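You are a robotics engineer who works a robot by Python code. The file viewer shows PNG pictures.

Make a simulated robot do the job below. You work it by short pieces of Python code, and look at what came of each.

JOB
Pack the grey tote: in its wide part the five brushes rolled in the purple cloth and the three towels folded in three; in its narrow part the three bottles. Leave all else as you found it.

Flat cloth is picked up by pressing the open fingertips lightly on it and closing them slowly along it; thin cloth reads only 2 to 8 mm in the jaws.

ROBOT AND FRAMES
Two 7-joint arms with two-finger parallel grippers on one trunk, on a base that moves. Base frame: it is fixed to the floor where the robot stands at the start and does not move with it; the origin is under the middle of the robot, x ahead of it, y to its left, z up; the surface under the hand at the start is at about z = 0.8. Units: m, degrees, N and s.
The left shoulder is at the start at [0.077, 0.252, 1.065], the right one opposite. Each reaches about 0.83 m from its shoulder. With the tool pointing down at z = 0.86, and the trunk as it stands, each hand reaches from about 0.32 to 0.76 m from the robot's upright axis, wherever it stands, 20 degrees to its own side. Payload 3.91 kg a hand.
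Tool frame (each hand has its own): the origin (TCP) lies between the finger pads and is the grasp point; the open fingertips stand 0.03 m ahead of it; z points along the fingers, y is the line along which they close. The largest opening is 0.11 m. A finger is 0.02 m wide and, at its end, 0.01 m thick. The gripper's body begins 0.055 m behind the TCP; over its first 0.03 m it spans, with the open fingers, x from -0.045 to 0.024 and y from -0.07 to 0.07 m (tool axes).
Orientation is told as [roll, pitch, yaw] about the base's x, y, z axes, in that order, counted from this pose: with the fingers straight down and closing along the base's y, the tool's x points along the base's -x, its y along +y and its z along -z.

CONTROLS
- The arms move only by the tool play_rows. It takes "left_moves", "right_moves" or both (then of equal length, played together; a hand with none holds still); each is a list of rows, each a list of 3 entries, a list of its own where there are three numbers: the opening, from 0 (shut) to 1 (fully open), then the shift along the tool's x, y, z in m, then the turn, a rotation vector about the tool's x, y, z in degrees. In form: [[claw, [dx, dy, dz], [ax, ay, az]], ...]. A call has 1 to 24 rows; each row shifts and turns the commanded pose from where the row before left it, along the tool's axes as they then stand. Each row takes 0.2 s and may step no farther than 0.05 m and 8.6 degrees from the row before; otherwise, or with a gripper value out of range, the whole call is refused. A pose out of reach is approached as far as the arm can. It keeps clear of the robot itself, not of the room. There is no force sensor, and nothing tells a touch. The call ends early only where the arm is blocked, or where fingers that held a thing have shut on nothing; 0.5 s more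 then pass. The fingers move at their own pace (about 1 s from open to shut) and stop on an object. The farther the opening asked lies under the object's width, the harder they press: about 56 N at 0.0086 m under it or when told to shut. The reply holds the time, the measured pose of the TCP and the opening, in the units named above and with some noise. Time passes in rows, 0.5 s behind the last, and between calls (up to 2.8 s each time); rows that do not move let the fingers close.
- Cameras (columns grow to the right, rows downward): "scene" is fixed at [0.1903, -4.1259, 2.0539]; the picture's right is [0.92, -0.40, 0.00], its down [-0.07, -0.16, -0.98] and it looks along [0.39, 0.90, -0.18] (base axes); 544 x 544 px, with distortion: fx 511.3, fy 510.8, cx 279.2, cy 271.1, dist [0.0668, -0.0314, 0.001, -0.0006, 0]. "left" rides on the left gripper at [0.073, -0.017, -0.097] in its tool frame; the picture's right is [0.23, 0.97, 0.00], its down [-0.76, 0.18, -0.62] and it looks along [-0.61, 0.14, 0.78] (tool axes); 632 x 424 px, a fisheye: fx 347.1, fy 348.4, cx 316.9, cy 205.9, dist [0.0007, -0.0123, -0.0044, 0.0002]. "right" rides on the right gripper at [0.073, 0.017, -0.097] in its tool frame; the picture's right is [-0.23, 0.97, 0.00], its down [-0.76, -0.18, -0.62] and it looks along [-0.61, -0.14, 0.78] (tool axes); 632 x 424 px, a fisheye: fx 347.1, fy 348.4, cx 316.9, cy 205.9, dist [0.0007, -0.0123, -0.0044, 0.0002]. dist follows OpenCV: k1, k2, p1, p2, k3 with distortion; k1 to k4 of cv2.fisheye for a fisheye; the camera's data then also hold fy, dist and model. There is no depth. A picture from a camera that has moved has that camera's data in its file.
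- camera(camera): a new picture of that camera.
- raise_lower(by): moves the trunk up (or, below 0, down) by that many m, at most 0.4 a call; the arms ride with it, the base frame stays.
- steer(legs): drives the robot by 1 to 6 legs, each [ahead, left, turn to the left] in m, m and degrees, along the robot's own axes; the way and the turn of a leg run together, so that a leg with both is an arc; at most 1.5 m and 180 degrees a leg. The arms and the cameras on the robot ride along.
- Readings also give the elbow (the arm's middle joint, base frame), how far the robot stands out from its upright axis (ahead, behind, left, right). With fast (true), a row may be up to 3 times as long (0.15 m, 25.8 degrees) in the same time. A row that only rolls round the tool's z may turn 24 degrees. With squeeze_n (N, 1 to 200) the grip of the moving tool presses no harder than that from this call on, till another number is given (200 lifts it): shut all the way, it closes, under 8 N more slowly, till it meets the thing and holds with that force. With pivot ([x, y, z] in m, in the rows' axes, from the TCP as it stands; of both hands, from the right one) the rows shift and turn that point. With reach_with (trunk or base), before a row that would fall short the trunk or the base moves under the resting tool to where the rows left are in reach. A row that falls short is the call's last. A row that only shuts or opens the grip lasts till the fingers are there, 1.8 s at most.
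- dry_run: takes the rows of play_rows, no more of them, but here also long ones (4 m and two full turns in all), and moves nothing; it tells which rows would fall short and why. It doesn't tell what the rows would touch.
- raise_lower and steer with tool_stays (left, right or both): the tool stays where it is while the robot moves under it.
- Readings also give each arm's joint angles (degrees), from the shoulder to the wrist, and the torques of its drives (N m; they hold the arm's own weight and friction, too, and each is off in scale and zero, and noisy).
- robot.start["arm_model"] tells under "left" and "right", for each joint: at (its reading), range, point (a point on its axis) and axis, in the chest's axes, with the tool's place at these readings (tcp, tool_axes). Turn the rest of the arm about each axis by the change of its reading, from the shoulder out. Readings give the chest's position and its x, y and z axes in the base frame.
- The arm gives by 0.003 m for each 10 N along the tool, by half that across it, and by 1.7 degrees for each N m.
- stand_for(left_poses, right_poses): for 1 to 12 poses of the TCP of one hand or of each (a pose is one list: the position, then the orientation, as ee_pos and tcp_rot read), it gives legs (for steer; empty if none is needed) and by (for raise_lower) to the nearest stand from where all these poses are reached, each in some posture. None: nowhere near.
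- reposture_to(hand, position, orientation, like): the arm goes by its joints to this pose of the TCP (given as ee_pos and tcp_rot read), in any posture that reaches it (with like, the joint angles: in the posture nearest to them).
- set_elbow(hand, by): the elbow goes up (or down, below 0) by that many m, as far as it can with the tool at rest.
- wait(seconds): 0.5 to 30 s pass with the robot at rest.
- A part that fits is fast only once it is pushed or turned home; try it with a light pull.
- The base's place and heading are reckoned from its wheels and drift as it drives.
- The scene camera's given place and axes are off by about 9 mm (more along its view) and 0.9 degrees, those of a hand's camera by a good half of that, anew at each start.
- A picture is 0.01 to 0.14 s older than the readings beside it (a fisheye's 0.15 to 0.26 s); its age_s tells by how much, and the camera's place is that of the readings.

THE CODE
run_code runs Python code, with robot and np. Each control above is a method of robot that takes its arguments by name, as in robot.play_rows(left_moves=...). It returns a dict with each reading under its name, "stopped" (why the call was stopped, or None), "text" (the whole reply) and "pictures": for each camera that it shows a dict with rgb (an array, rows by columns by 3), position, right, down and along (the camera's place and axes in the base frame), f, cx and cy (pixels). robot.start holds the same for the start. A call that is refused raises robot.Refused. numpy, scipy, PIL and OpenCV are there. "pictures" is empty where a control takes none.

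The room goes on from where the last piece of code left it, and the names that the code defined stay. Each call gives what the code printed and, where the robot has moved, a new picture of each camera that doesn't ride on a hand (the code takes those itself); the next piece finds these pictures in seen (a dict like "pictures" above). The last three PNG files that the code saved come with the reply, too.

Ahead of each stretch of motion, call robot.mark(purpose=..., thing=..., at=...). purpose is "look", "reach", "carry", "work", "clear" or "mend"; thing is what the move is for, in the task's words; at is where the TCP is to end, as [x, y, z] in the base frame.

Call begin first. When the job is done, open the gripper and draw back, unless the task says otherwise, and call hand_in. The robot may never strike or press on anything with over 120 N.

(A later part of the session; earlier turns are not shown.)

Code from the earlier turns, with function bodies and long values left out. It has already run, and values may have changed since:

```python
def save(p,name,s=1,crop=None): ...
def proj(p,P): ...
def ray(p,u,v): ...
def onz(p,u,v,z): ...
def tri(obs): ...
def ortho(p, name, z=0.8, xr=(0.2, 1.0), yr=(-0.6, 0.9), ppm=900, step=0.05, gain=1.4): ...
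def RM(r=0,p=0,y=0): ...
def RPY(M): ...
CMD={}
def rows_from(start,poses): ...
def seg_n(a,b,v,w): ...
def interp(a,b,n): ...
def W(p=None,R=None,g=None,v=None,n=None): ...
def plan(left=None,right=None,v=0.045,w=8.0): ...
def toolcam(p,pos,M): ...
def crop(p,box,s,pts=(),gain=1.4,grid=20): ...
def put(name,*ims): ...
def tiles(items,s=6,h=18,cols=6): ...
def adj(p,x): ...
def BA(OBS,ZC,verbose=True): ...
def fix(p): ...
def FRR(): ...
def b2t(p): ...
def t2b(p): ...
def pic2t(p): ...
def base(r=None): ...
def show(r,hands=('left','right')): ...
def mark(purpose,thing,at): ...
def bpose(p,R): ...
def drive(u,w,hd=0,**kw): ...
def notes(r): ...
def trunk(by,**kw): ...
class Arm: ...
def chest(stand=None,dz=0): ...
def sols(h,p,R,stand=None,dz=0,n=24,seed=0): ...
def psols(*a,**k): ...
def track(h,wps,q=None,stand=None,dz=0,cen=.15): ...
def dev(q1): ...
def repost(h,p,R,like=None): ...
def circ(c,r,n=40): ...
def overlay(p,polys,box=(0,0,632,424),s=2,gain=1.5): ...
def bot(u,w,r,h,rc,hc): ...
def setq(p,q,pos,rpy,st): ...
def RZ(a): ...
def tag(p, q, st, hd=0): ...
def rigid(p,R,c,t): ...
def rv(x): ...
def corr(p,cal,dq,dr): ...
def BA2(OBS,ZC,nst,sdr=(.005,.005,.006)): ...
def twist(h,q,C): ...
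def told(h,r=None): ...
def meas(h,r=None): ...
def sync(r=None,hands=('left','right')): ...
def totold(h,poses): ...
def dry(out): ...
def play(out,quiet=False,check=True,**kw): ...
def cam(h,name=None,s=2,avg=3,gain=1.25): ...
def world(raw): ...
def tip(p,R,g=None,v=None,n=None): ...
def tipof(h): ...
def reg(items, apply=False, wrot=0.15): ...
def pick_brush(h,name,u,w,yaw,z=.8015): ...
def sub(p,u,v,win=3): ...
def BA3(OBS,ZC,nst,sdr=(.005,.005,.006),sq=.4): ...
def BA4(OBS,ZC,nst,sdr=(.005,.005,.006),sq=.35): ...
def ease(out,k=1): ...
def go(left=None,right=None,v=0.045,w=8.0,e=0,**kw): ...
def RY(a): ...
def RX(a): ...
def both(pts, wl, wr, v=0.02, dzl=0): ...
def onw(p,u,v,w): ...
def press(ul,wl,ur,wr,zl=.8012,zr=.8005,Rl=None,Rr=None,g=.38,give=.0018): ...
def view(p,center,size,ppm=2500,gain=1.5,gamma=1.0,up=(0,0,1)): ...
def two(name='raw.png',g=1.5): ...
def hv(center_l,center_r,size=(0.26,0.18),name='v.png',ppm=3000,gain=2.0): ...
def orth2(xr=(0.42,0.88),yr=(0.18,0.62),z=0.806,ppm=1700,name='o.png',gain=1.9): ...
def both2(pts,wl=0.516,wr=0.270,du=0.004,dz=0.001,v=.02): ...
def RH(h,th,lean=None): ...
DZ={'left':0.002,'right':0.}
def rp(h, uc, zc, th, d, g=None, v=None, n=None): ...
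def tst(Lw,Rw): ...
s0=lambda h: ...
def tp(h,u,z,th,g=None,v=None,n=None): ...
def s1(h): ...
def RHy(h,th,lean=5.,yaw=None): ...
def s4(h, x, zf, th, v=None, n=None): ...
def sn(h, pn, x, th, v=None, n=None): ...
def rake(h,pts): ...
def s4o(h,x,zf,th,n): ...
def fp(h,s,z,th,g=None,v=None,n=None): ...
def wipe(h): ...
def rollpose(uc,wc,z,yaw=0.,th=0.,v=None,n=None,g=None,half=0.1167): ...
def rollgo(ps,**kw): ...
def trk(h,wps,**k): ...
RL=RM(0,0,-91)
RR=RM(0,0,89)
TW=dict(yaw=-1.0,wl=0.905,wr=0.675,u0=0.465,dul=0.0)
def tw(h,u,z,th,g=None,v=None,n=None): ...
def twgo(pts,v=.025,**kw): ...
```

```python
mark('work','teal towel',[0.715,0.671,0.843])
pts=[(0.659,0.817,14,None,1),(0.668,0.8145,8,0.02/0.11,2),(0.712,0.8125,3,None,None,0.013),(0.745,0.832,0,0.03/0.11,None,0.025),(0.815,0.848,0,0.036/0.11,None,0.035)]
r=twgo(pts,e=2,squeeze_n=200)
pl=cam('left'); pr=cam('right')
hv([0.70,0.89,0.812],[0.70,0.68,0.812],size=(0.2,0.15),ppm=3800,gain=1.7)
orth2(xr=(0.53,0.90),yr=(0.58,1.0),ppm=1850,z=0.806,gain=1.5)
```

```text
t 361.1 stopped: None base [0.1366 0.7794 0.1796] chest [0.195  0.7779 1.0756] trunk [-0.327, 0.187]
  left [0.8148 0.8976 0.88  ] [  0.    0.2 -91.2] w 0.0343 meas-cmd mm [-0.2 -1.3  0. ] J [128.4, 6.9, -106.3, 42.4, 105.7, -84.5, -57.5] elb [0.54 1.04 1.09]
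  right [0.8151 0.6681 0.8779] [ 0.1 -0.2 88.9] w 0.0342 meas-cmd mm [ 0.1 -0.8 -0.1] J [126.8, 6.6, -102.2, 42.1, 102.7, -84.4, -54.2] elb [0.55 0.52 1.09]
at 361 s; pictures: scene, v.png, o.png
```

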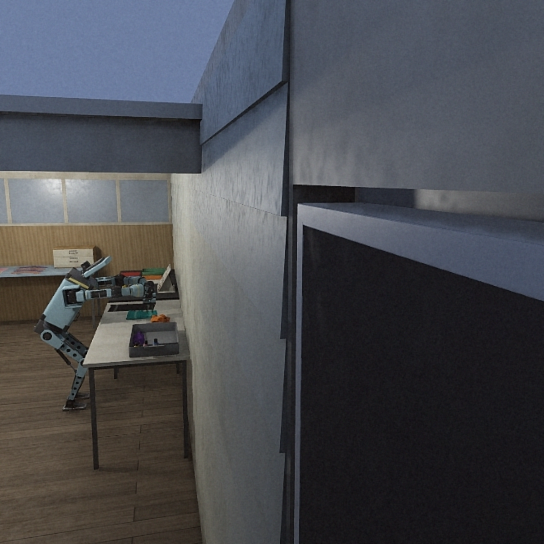

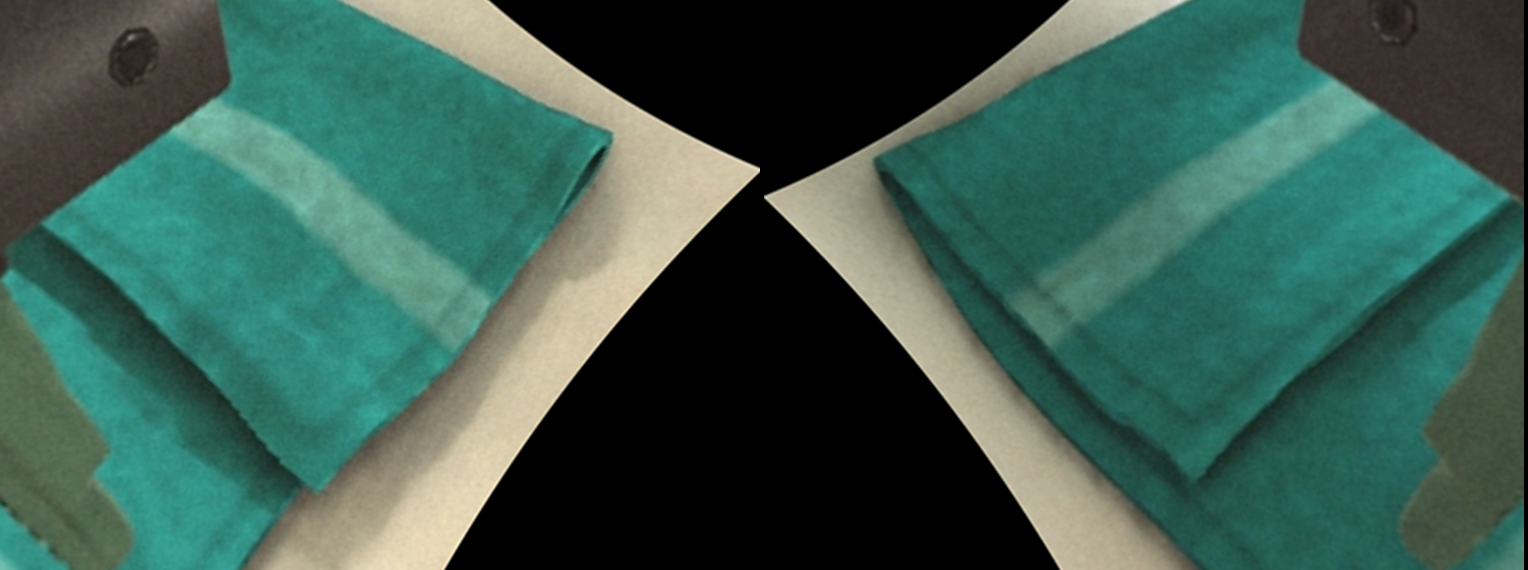

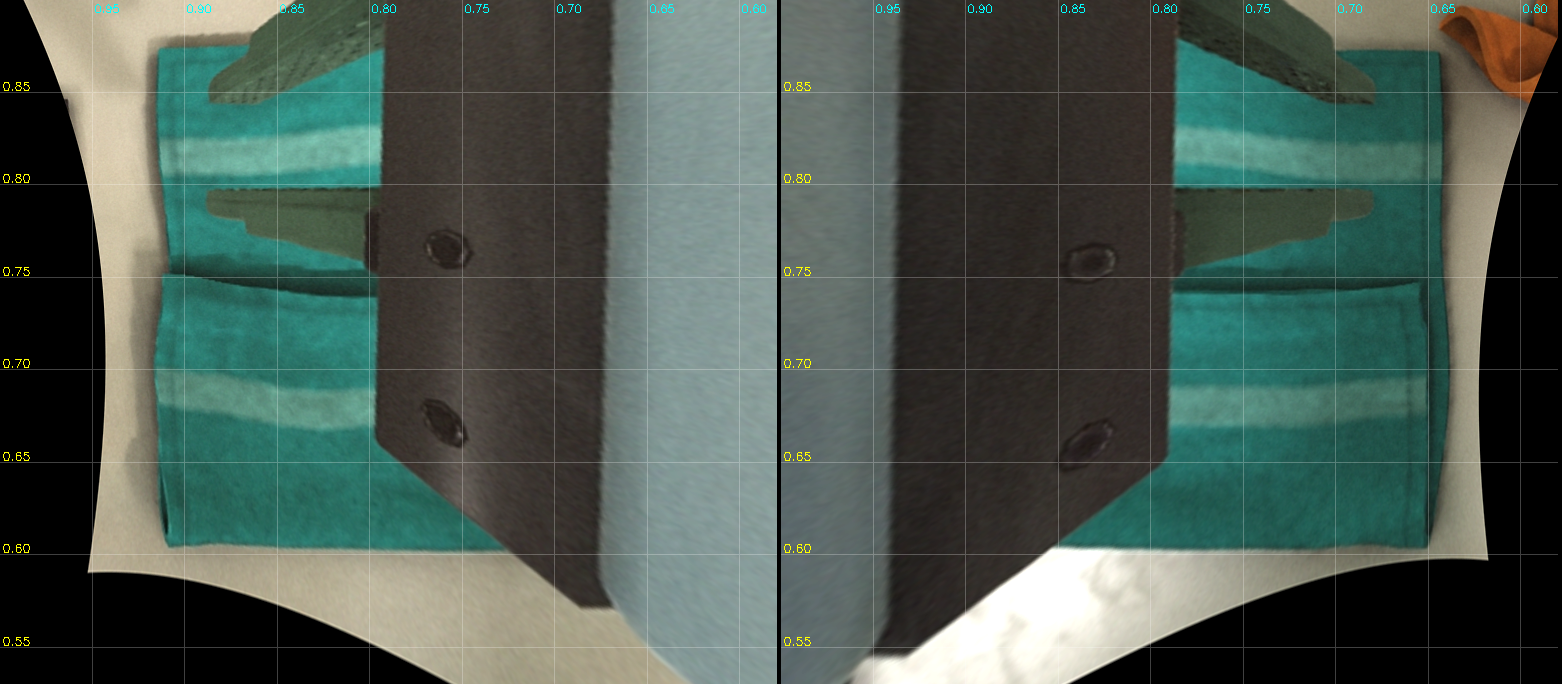

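```python
mark('reach','teal towel',[0.851,0.663,0.834])
r=drive(0.173,0.7785,0)
pl=cam('left'); pr=cam('right')
orth2(xr=(0.70,0.94),yr=(0.58,1.0),ppm=1850,z=0.806,gain=1.5)
```

```text
t 362.5 stopped: None base [ 0.1762  0.7765 -0.0204] chest [0.2305 0.7774 1.0757] trunk [-0.328, 0.186]
  left [0.8512 0.8953 0.8806] [  0.1   0.2 -91.3] w 0.0343 meas-cmd mm [0. 0. 0.] J [128.5, 6.9, -106.3, 42.5, 105.7, -84.4, -57.5] elb [0.58 1.04 1.09]
  right [0.8503 0.6655 0.8787] [-0.  -0.1 88.7] w 0.0342 meas-cmd mm [0. 0. 0.] J [126.9, 6.8, -102.3, 42.4, 102.7, -84.4, -54.0] elb [0.58 0.52 1.09]
at 363 s; pictures: scene, o.png
```

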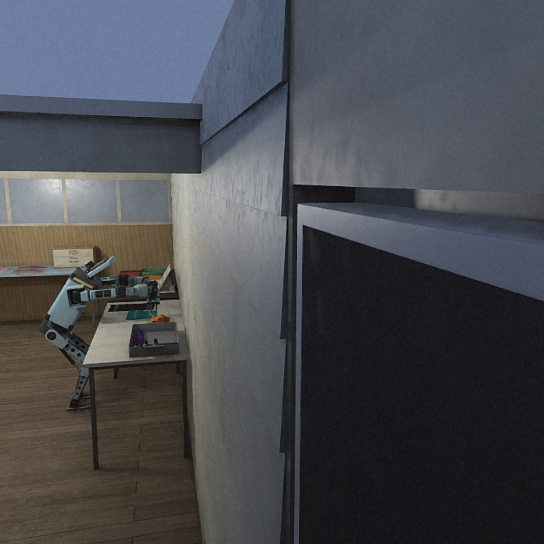

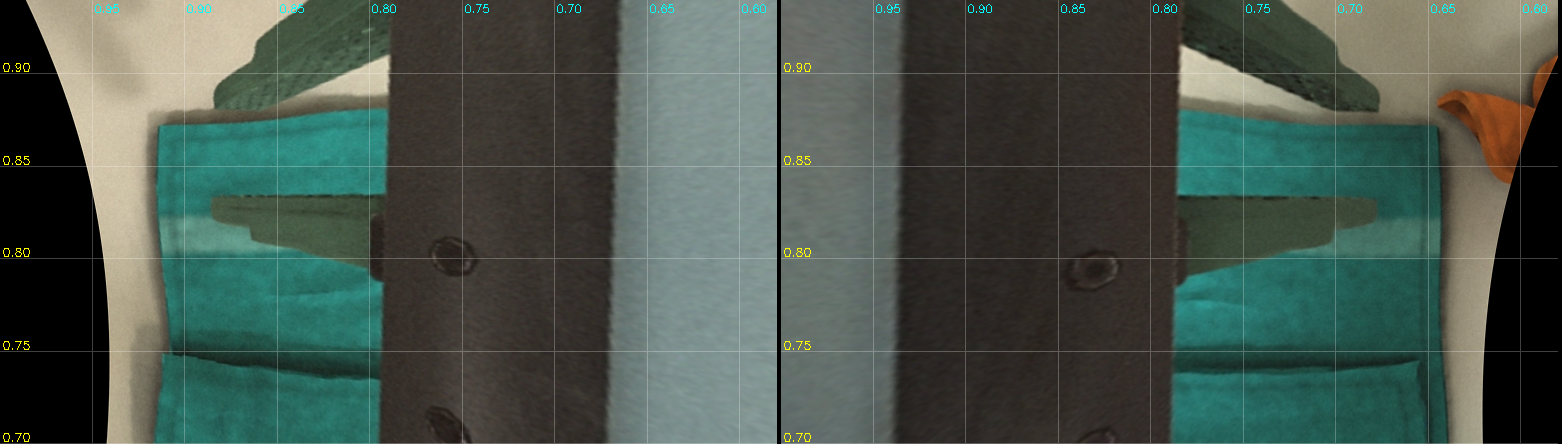

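```python
RL=RM(0,0,-90.5);RR=RM(0,0,89.5)
z=press(0.851,0.896,0.850,0.664,zl=0.8052,zr=0.8032,Rl=RL,Rr=RR,g=CMD['left'][2],give=0.002)
mark('work','teal towel',[0.836,0.664,0.833])
r=go(left=[tip([0.8365,0.896,z['left']],RL,0,n=8),W(n=1)],right=[tip([0.8355,0.664,z['right']],RR,0,n=8),W(n=1)],squeeze_n=25)
pl=cam('left'); pr=cam('right')
hv([0.83,0.89,0.808],[0.83,0.67,0.808],size=(0.15,0.10),ppm=5000,gain=1.7)
```

```text
t 363.5 stopped: None base [ 0.1763  0.7766 -0.0204] chest [0.2305 0.7773 1.0759] trunk [-0.328, 0.186]
  left [0.8512 0.8961 0.8377] [  0.1   0.2 -90.7] w 0.0343 meas-cmd mm [0.2 0.1 2.5] J [124.2, 6.8, -106.1, 41.9, 103.3, -81.2, -56.9] elb [0.58 1.04 1.07]
  right [0.8504 0.6642 0.8359] [-0.3 -0.1 89.6] w 0.0342 meas-cmd mm [0.4 0.2 2.7] J [122.7, 6.7, -102.2, 42.1, 100.1, -80.9, -54.9] elb [0.58 0.52 1.06]
contact [0.8512 0.8962 0.8077] [0.8506 0.6643 0.8059] {'left': np.float64(0.8057011935379742), 'right': np.float64(0.803851628393031)}
t 366.0 stopped: None base [ 0.1764  0.7766 -0.0204] chest [0.2307 0.7774 1.0757] trunk [-0.328, 0.186]
  left [0.8378 0.8957 0.8381] [  0.1  -0.1 -90.7] w 0.0041 meas-cmd mm [ 1.3 -0.3  2.4] J [125.2, 10.3, -106.0, 49.9, 102.5, -80.1, -52.5] elb [0.58 1.06 1.07]
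  right [0.8367 0.664  0.836 ] [-0.3 -0.3 89.6] w 0.0042 meas-cmd mm [1.2 0.  2.1] J [123.4, 10.2, -102.0, 50.0, 99.4, -80.3, -50.5] elb [0.58 0.5  1.07]
at 366 s; pictures: scene, v.png
```

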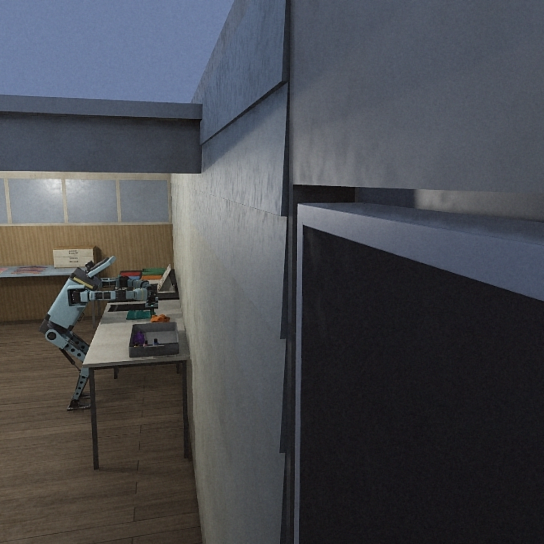

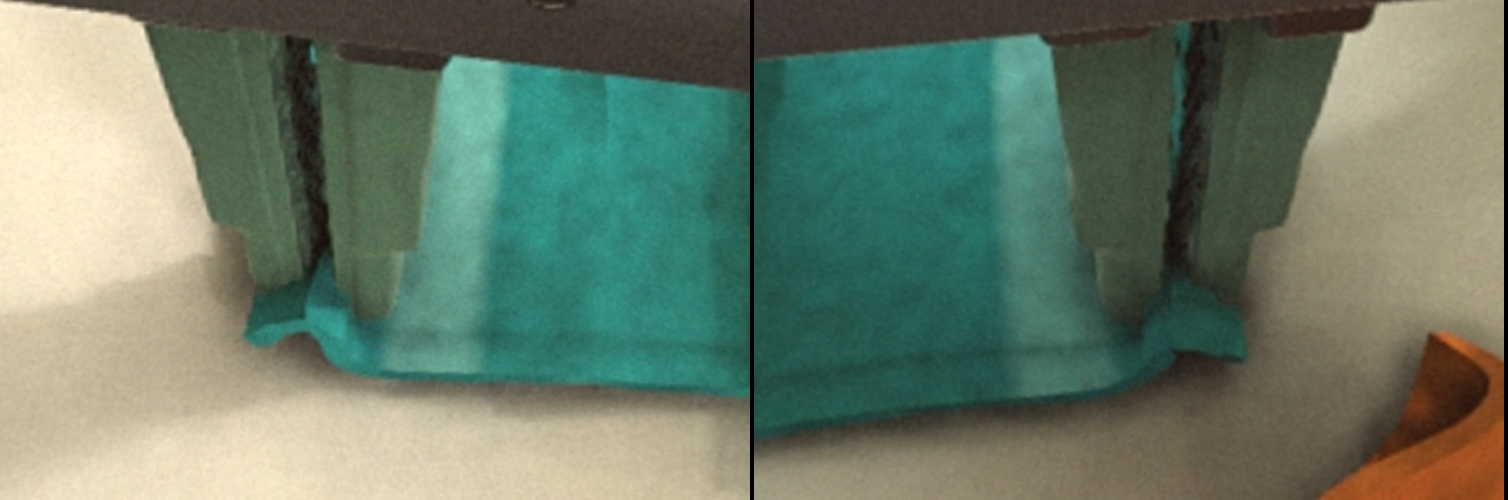

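```python
TW=dict(yaw=-0.5,wl=0.896,wr=0.664,u0=0.836,dul=0.001)
mark('work','teal towel',[0.664,0.665,0.856])
r=twgo([(0.829,0.828,0),(0.814,0.852,-2),(0.785,0.876,-6),(0.748,0.886,-10),(0.712,0.874,-14),(0.688,0.852,-18),(0.674,0.829,-20)],v=.026,e=2)
pl=cam('left'); pr=cam('right')
hv([0.68,0.90,0.815],[0.68,0.67,0.815],size=(0.22,0.13),ppm=3500,gain=1.7)
orth2(xr=(0.53,0.82),yr=(0.58,1.0),ppm=1850,z=0.815,gain=1.5)
```

```text
t 369.2 stopped: None base [ 0.1764  0.7766 -0.0204] chest [0.2317 0.7776 1.0732] trunk [-0.328, 0.186]
  left [0.6648 0.8973 0.8582] [ 19.8  -0.  -90.5] w 0.0041 meas-cmd mm [ 0.1 -0.2 -1. ] J [139.8, 31.8, -114.6, 119.1, 75.3, -68.7, 0.0] elb [0.54 1.18 1.14]
  right [0.6643 0.6655 0.856 ] [-19.9  -0.1  89.3] w 0.0042 meas-cmd mm [ 0.6  0.  -1.2] J [136.1, 31.2, -110.3, 118.4, 74.0, -71.1, 1.6] elb [0.54 0.38 1.12]
at 369 s; pictures: scene, v.png, o.png
```

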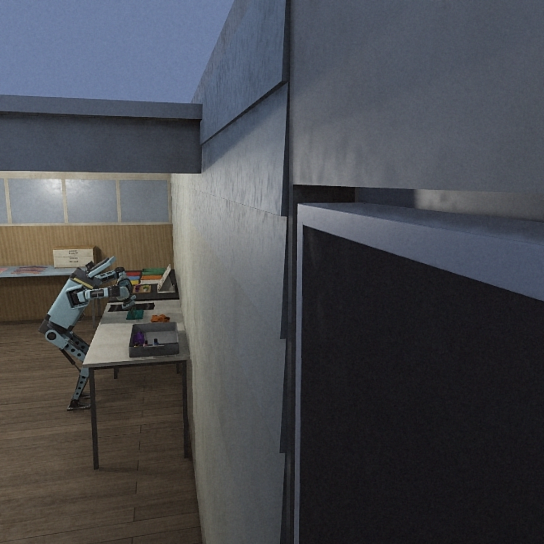

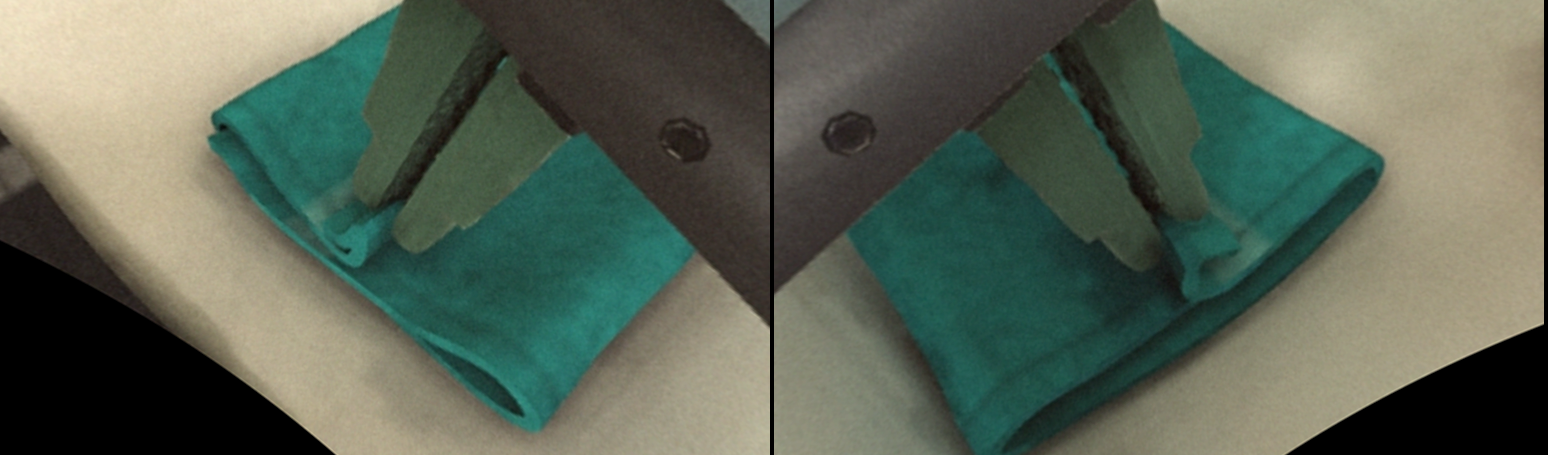

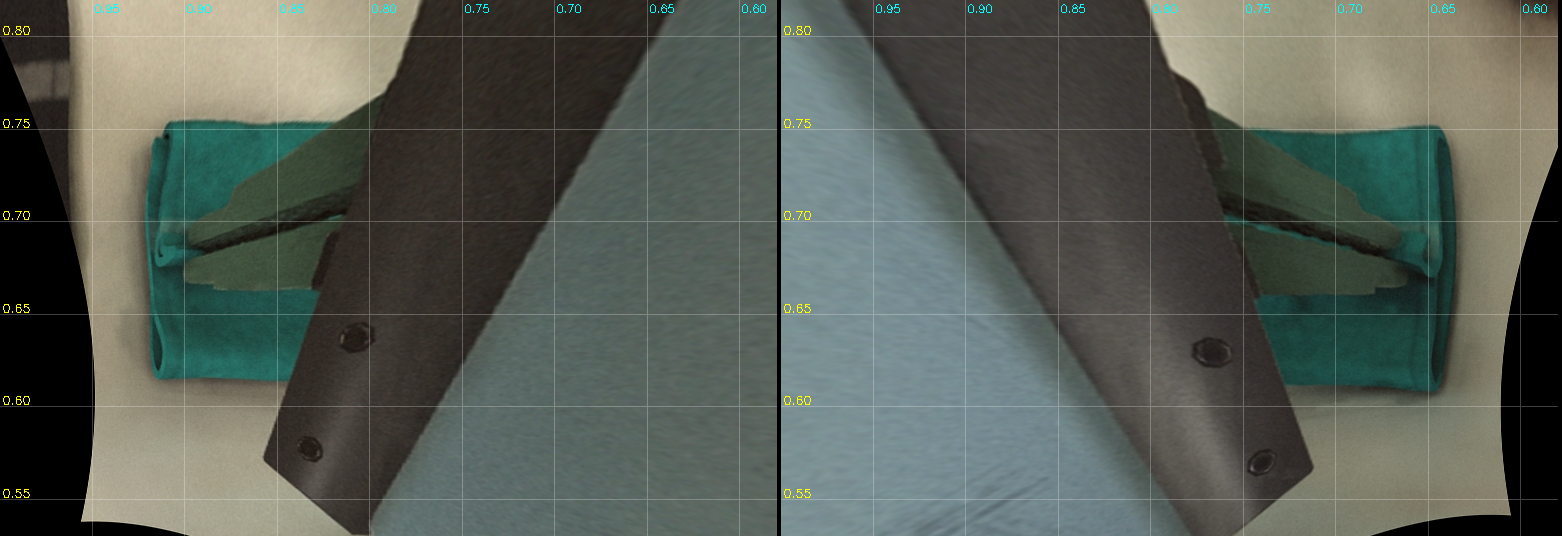

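```python
mark('work','teal towel',[0.64,0.665,0.87])
pts=[(0.667,0.823,-14,None,1),(0.659,0.8205,-8,0.02/0.11,2),(0.634,0.8205,-5,0.024/0.11,None,0.012),(0.628,0.838,-5,0.04/0.11,2),(0.637,0.846,-7,0.058/0.11,2)]
r=twgo(pts,e=2,squeeze_n=200)
pl=cam('left'); pr=cam('right')
hv([0.67,0.90,0.815],[0.67,0.67,0.815],size=(0.22,0.13),ppm=3500,gain=1.7)
orth2(xr=(0.53,0.82),yr=(0.58,1.0),ppm=1850,z=0.812,gain=1.5)
```

```text
t 371.9 stopped: None base [ 0.1764  0.7766 -0.0204] chest [0.2314 0.7772 1.076 ] trunk [-0.328, 0.186]
  left [0.6353 0.8975 0.8773] [  6.9   0.2 -90.7] w 0.0589 meas-cmd mm [ 0.9 -0.3 -0.5] J [141.0, 32.2, -111.6, 116.8, 92.7, -72.2, -8.4] elb [0.53 1.18 1.15]
  right [0.635  0.6658 0.8757] [-7.  -0.2 89.5] w 0.0591 meas-cmd mm [ 1.6  0.1 -0. ] J [136.9, 31.9, -106.7, 116.1, 90.8, -74.4, -6.2] elb [0.54 0.37 1.13]
at 372 s; pictures: scene, v.png, o.png
```

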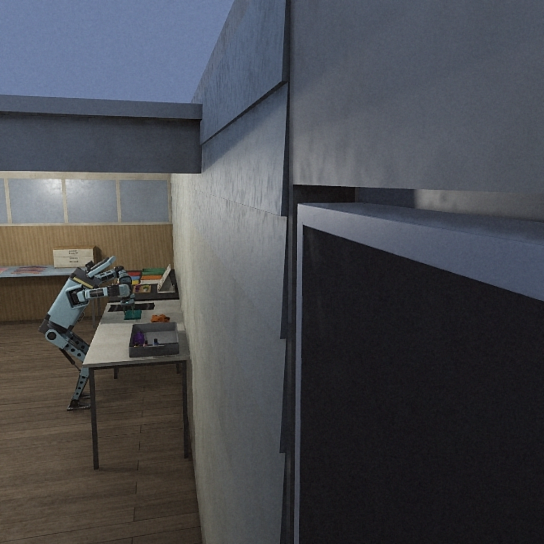

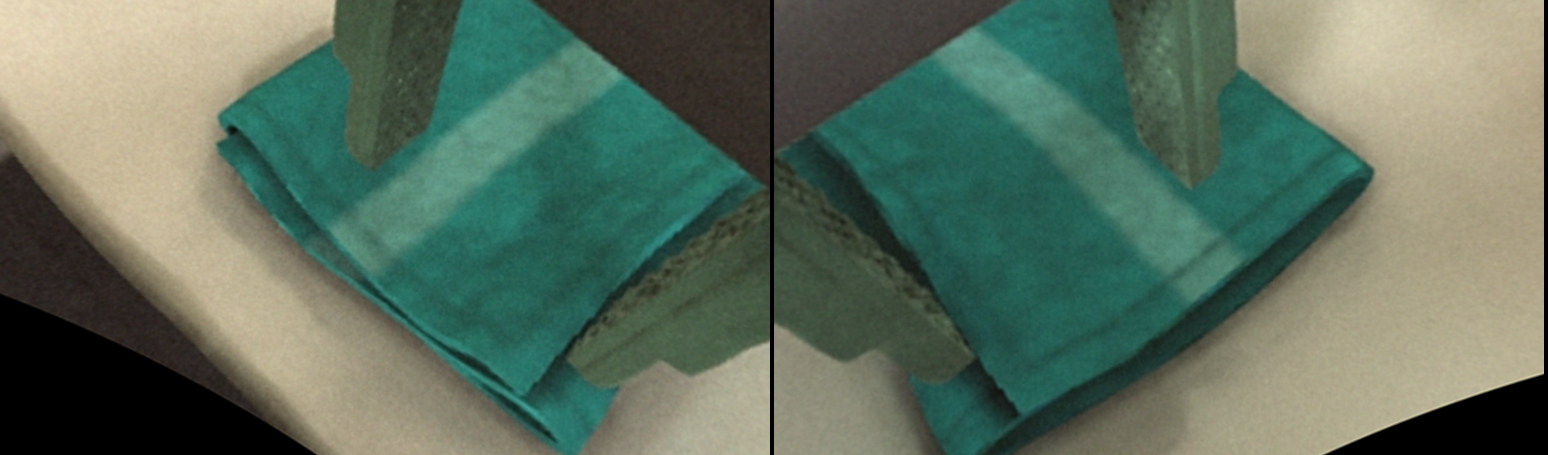

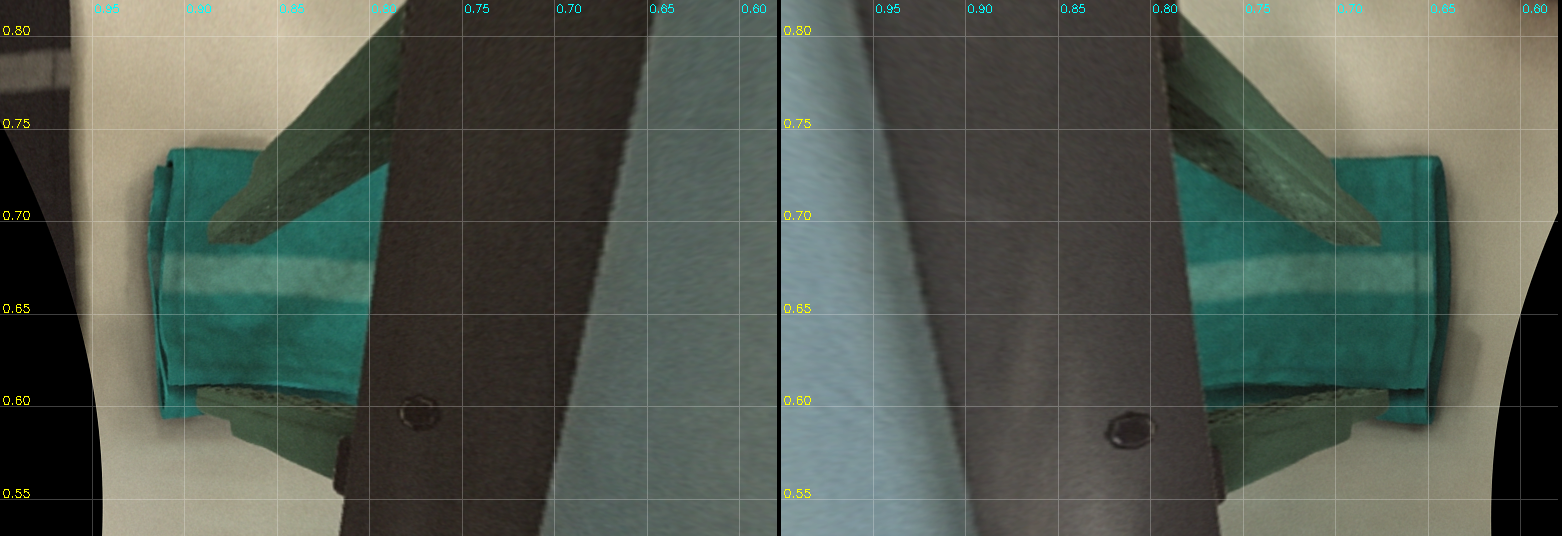

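```python
TW=dict(yaw=-0.5,wl=0.891,wr=0.669,u0=0.624,dul=0.002)
mark('reach','teal towel',[0.624,0.669,0.838])
r=twgo([(0.623,0.822,-4,0.048/0.11,None,0.015),(0.623,0.8078,-4,None,None,0.007)],squeeze_n=200)
print(tipof('left'),tipof('right'))
pl=cam('left'); pr=cam('right')
hv([0.63,0.89,0.812],[0.63,0.67,0.812],size=(0.15,0.10),ppm=5000,gain=1.7)
```

```text
t 373.2 stopped: None base [ 0.1764  0.7766 -0.0204] chest [0.231  0.7771 1.0761] trunk [-0.328, 0.186]
  left [0.6237 0.8901 0.8417] [  4.3   0.1 -90.7] w 0.0477 meas-cmd mm [ 0.8 -0.9  2. ] J [136.6, 30.5, -112.9, 116.4, 90.6, -70.7, -6.6] elb [0.54 1.18 1.13]
  right [0.6219 0.6687 0.8393] [-4.3  0.2 89.5] w 0.0479 meas-cmd mm [ 1.  -0.3  1.6] J [132.7, 30.8, -108.3, 116.2, 88.5, -73.1, -4.7] elb [0.55 0.38 1.11]
[0.626  0.8901 0.8118] [0.6242 0.6686 0.8094]
at 373 s; pictures: scene, v.png
```

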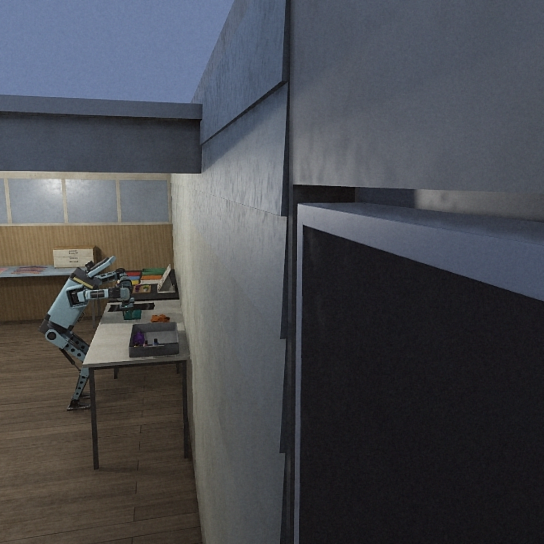

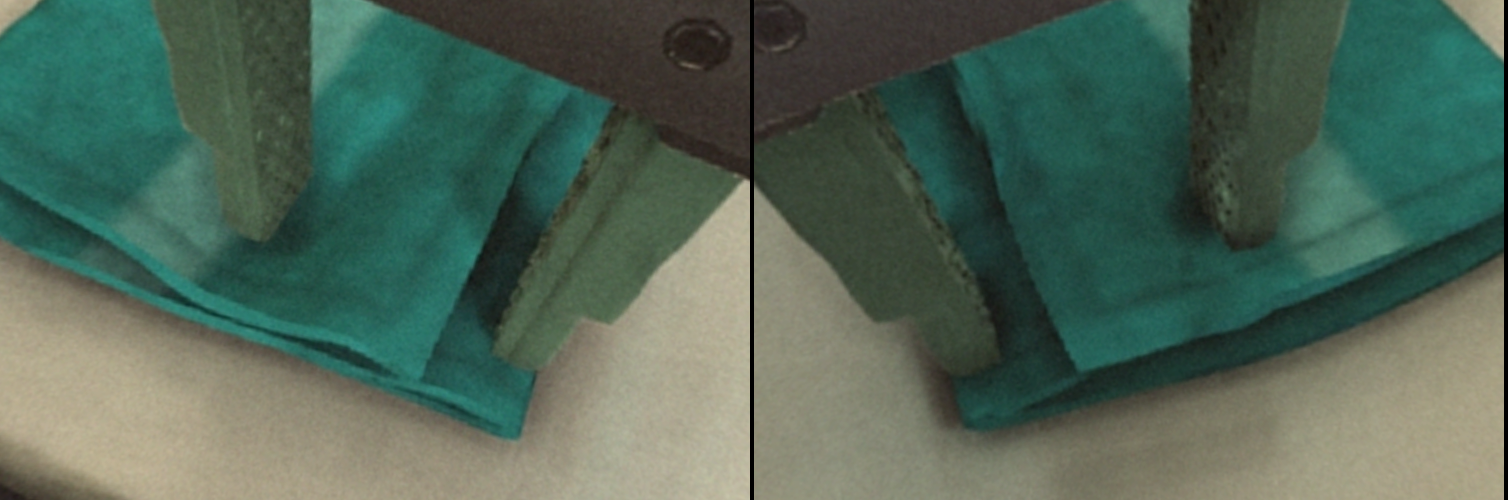

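```python
r=twgo([(0.640,0.8080,-6,0,9),(0.640,0.8080,-6,0,1)],squeeze_n=25)
pl=cam('left'); pr=cam('right')
hv([0.64,0.89,0.815],[0.64,0.67,0.815],size=(0.15,0.10),ppm=5000,gain=1.7)
```

```text
t 375.9 stopped: None base [ 0.1764  0.7766 -0.0204] chest [0.2303 0.7775 1.0759] trunk [-0.328, 0.186]
  left [0.64   0.8897 0.8434] [  6.2  -0.2 -90.5] w 0.0108 meas-cmd mm [ 1.2 -1.2  3.6] J [137.1, 30.0, -113.5, 114.2, 89.7, -69.4, -7.8] elb [0.54 1.17 1.13]
  right [0.6368 0.6698 0.8403] [-5.9 -0.1 89.4] w 0.0139 meas-cmd mm [-0.   0.9  2.4] J [133.1, 30.3, -108.9, 114.1, 87.7, -72.0, -5.8] elb [0.55 0.38 1.11]
at 376 s; pictures: scene, v.png
```

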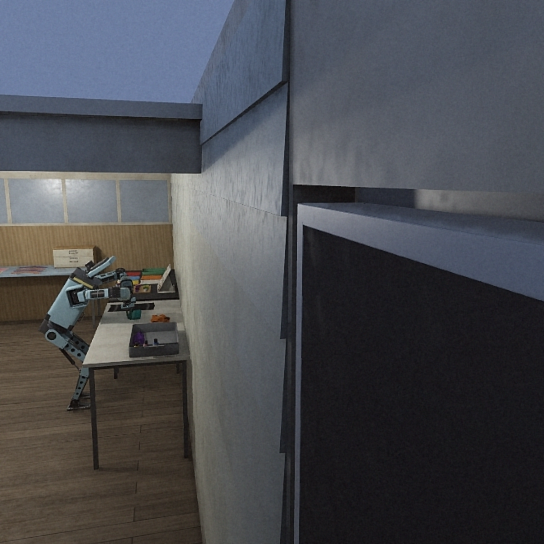

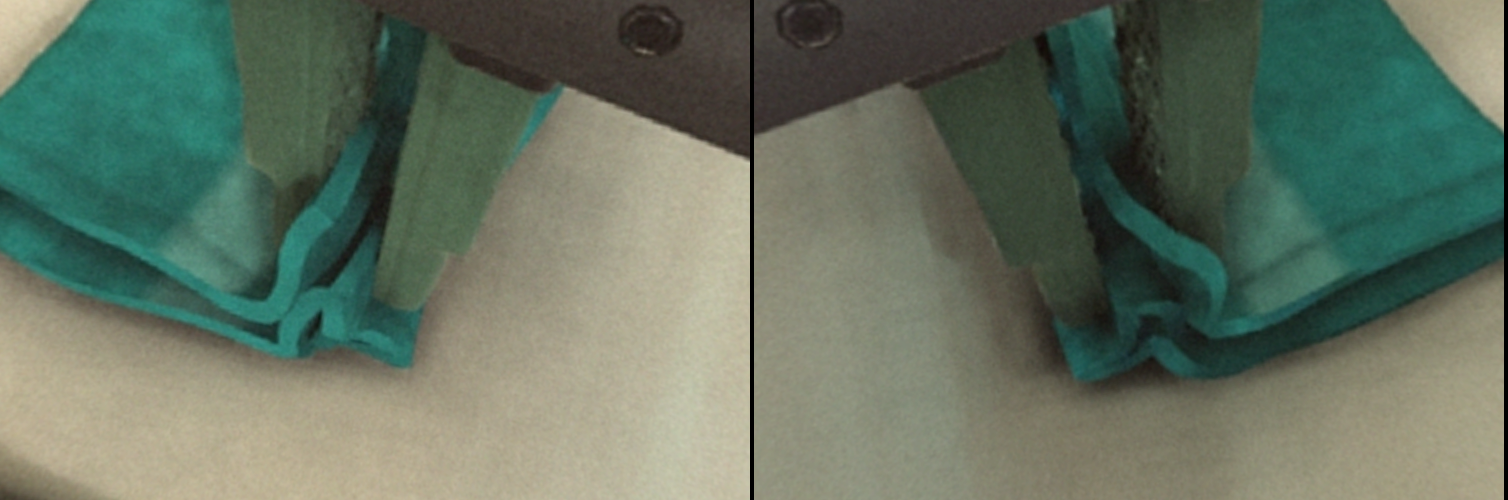

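```python
mark('carry','teal towel',[0.86,-0.11,0.845])
r=twgo([(0.645,0.835,-6,None,None,0.015),(0.675,0.89,-8),(0.73,0.96,-14),(0.79,1.012,-22)],v=.035,e=1)
pl=cam('left'); pr=cam('right')
hv([0.83,0.89,0.97],[0.83,0.67,0.97],size=(0.2,0.2),ppm=3000,gain=1.7)
ps=cam('scene',avg=6);put('s.png',view(ps,[0.80,0.78,0.95],(0.5,0.36),1800,1.8))
```

```text
t 379.2 stopped: None base [ 0.1764  0.7766 -0.0204] chest [0.2313 0.7774 1.0754] trunk [-0.328, 0.186]
  left [0.782  0.8893 1.0417] [ 21.6  -0.1 -90.7] w 0.0094 meas-cmd mm [ 1.2 -0.4 -0.1] J [150.0, 24.3, -103.9, 86.4, 96.9, -78.9, -29.9] elb [0.53 1.14 1.21]
  right [0.7803 0.6673 1.04  ] [-21.7  -0.3  89.3] w 0.0111 meas-cmd mm [ 1.6 -0.3  0.1] J [147.4, 24.5, -99.9, 86.8, 94.2, -80.5, -27.5] elb [0.54 0.41 1.2 ]
at 382 s; pictures: scene, v.png, s.png
```

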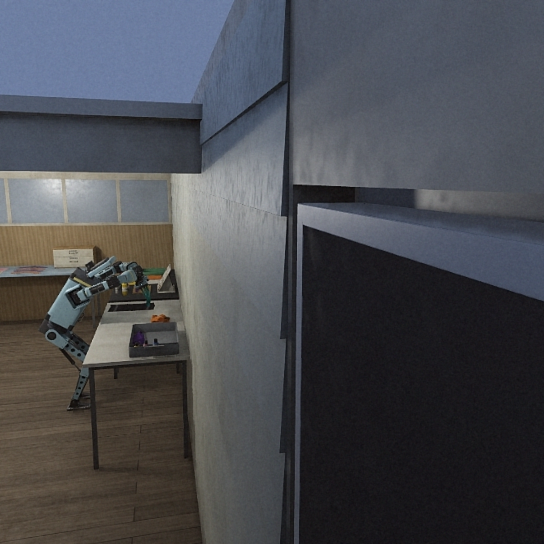

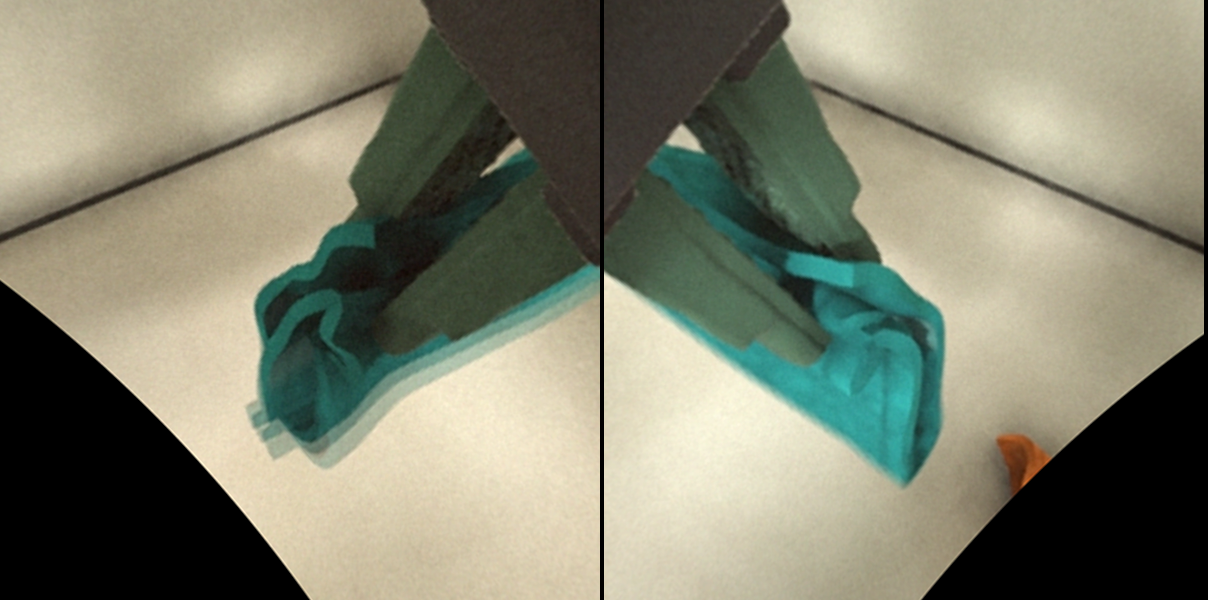

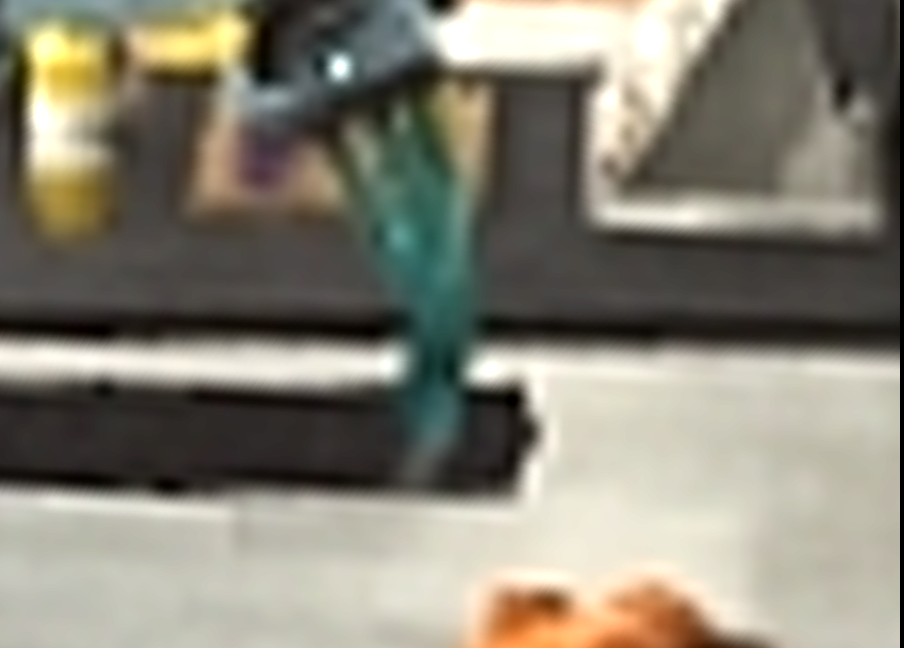

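```python
r=drive(0.20,0.01,0)
pl=cam('left'); pr=cam('right')
print(tipof('left'),tipof('right'))
put('o.png',ortho(pl,None,0.88,(0.60,1.10),(-0.1,0.32),1700,0.05,1.6),ortho(pr,None,0.88,(0.60,1.10),(-0.42,0.0),1700,0.05,1.6))
two(g=1.5)
```

```text
t 388.7 stopped: None base [ 0.1993  0.0129 -0.1204] chest [0.2594 0.0082 1.0754] trunk [-0.328, 0.187]
  left [0.8099 0.1204 1.0412] [ 21.8  -0.  -90.5] w 0.0094 meas-cmd mm [0. 0. 0.] J [150.0, 24.3, -104.0, 86.6, 96.6, -78.9, -29.5] elb [0.56 0.37 1.21]
  right [ 0.8082 -0.102   1.039 ] [-21.7  -0.3  89.3] w 0.0111 meas-cmd mm [0. 0. 0.] J [147.3, 24.5, -100.0, 86.8, 94.2, -80.4, -27.4] elb [ 0.56 -0.35  1.19]
[0.8211 0.1203 1.0134] [ 0.8193 -0.102   1.0111]
at 390 s; pictures: scene, o.png, raw.png
```

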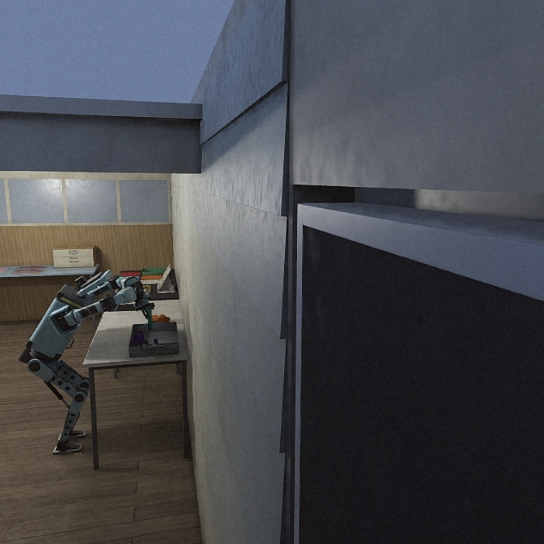

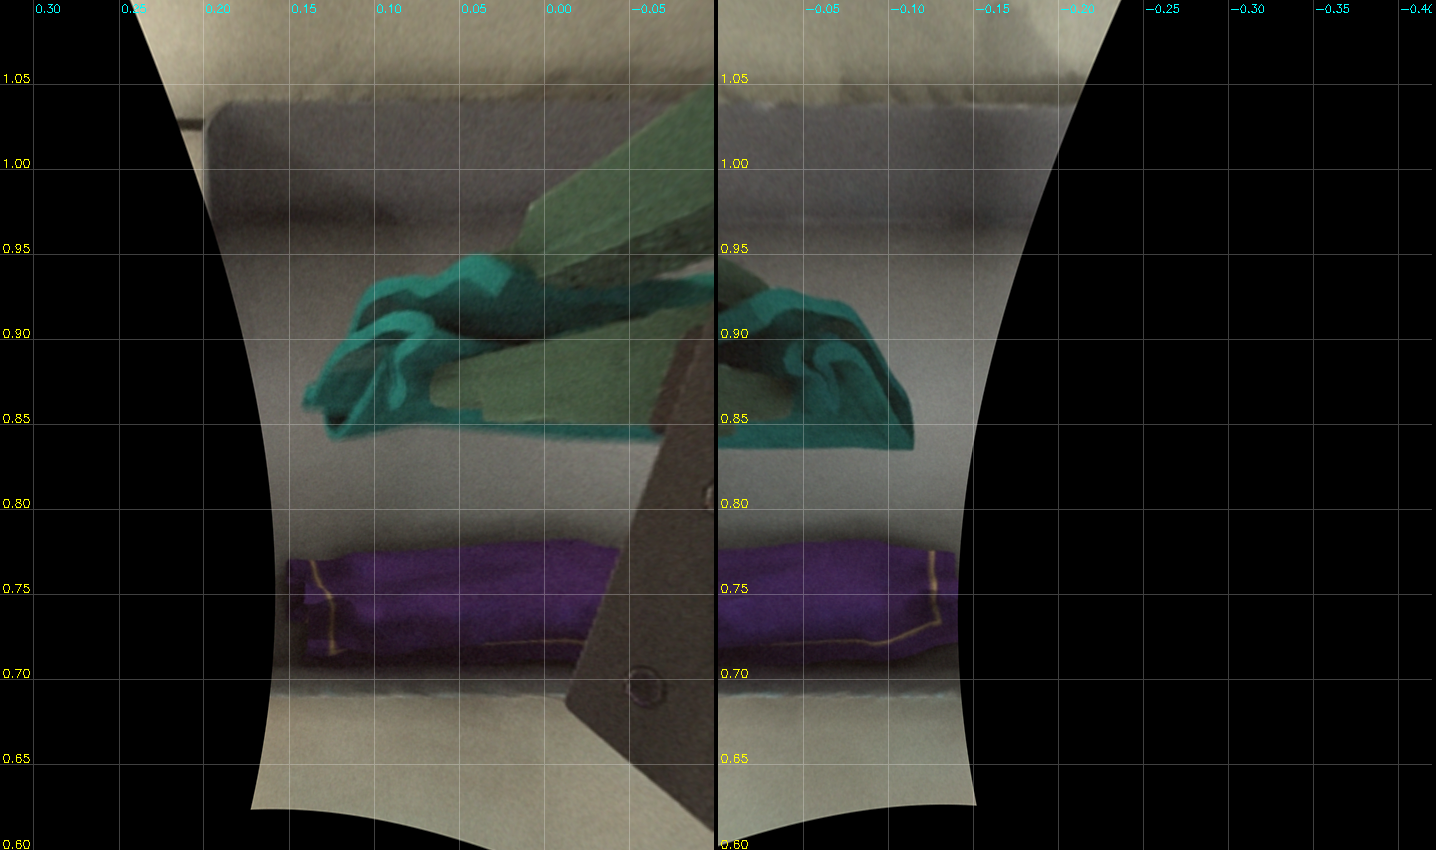

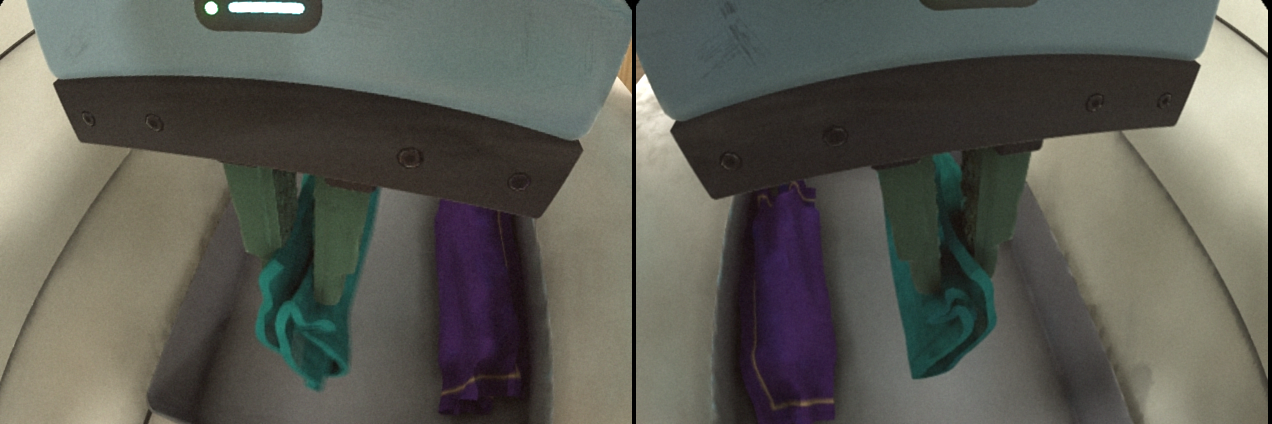

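```python
TW=dict(yaw=0.,wl=0.1205,wr=-0.102,u0=0.82,dul=0.001)
mark('carry','teal towel',[0.864,-0.102,0.85])
r=twgo([(0.90,0.975,-24),(0.955,0.928,-26),(0.950,0.908,-25,None,None,0.012),(0.918,0.887,-21),(0.892,0.862,-16),(0.876,0.838,-11),(0.868,0.8215,-7,None,None,0.012)],v=.022,e=2)
pl=cam('left'); pr=cam('right')
hv([0.90,0.12,0.82],[0.90,-0.10,0.82],size=(0.22,0.13),ppm=3500,gain=1.9)
```

```text
t 394.2 stopped: None base [ 0.1993  0.0131 -0.1204] chest [0.2588 0.0092 1.0758] trunk [-0.328, 0.187]
  left [0.8648 0.1207 0.854 ] [  7.1   0.1 -90.2] w 0.0084 meas-cmd mm [-0.6  0.2  0.7] J [127.9, 13.9, -106.2, 60.5, 97.2, -75.1, -44.4] elb [0.6  0.31 1.09]
  right [ 0.8643 -0.1005  0.8528] [-7.   0.2 89.8] w 0.0104 meas-cmd mm [-0.   1.5  1.6] J [126.2, 13.9, -102.7, 60.2, 94.8, -75.8, -43.6] elb [ 0.61 -0.29  1.08]
at 394 s; pictures: scene, v.png
```

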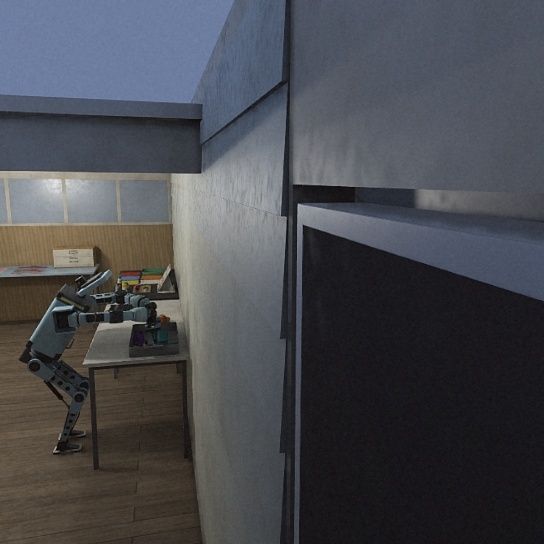

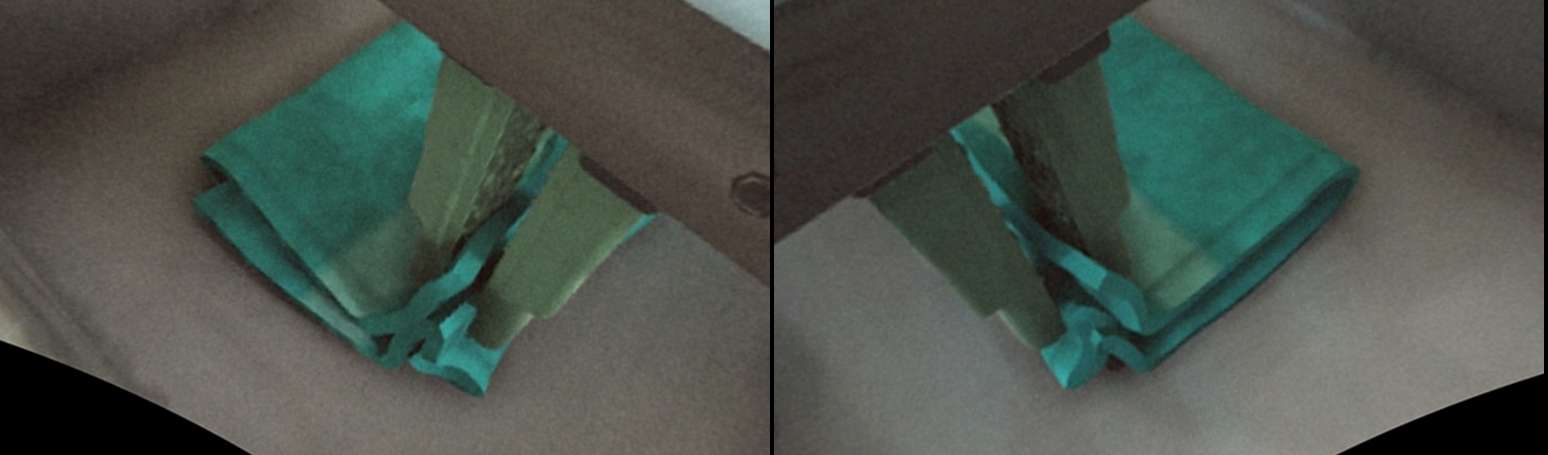

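```python
mark('clear','teal towel',[0.80,-0.102,0.99])
r=twgo([(0.848,0.8205,-5,0.05/0.11,5),(0.843,0.831,-4,None,2),(0.826,0.838,-4,None,2),(0.815,0.875,-4),(0.80,0.93,-4,0.036/0.11)],v=.03,e=2,squeeze_n=200)
pl=cam('left'); pr=cam('right')
hv([0.88,0.10,0.82],[0.88,-0.08,0.82],size=(0.22,0.16),ppm=3500,gain=1.9)
orth2(xr=(0.68,1.04),yr=(-0.2,0.22),ppm=1850,z=0.818,gain=1.9)
```

```text
t 397.6 stopped: None base [ 0.1993  0.0131 -0.1204] chest [0.259  0.0091 1.0757] trunk [-0.328, 0.187]
  left [0.799  0.1209 0.9622] [  4.2  -0.1 -90. ] w 0.0377 meas-cmd mm [0.1 0.4 0.3] J [140.6, 21.1, -104.1, 78.1, 105.1, -84.4, -35.4] elb [0.58 0.35 1.16]
  right [ 0.7976 -0.1015  0.9602] [-3.8 -0.2 89.9] w 0.0371 meas-cmd mm [-0.3  0.5  0.3] J [138.2, 21.4, -100.3, 78.1, 103.1, -85.4, -34.6] elb [ 0.59 -0.34  1.15]
at 398 s; pictures: scene, v.png, o.png
```

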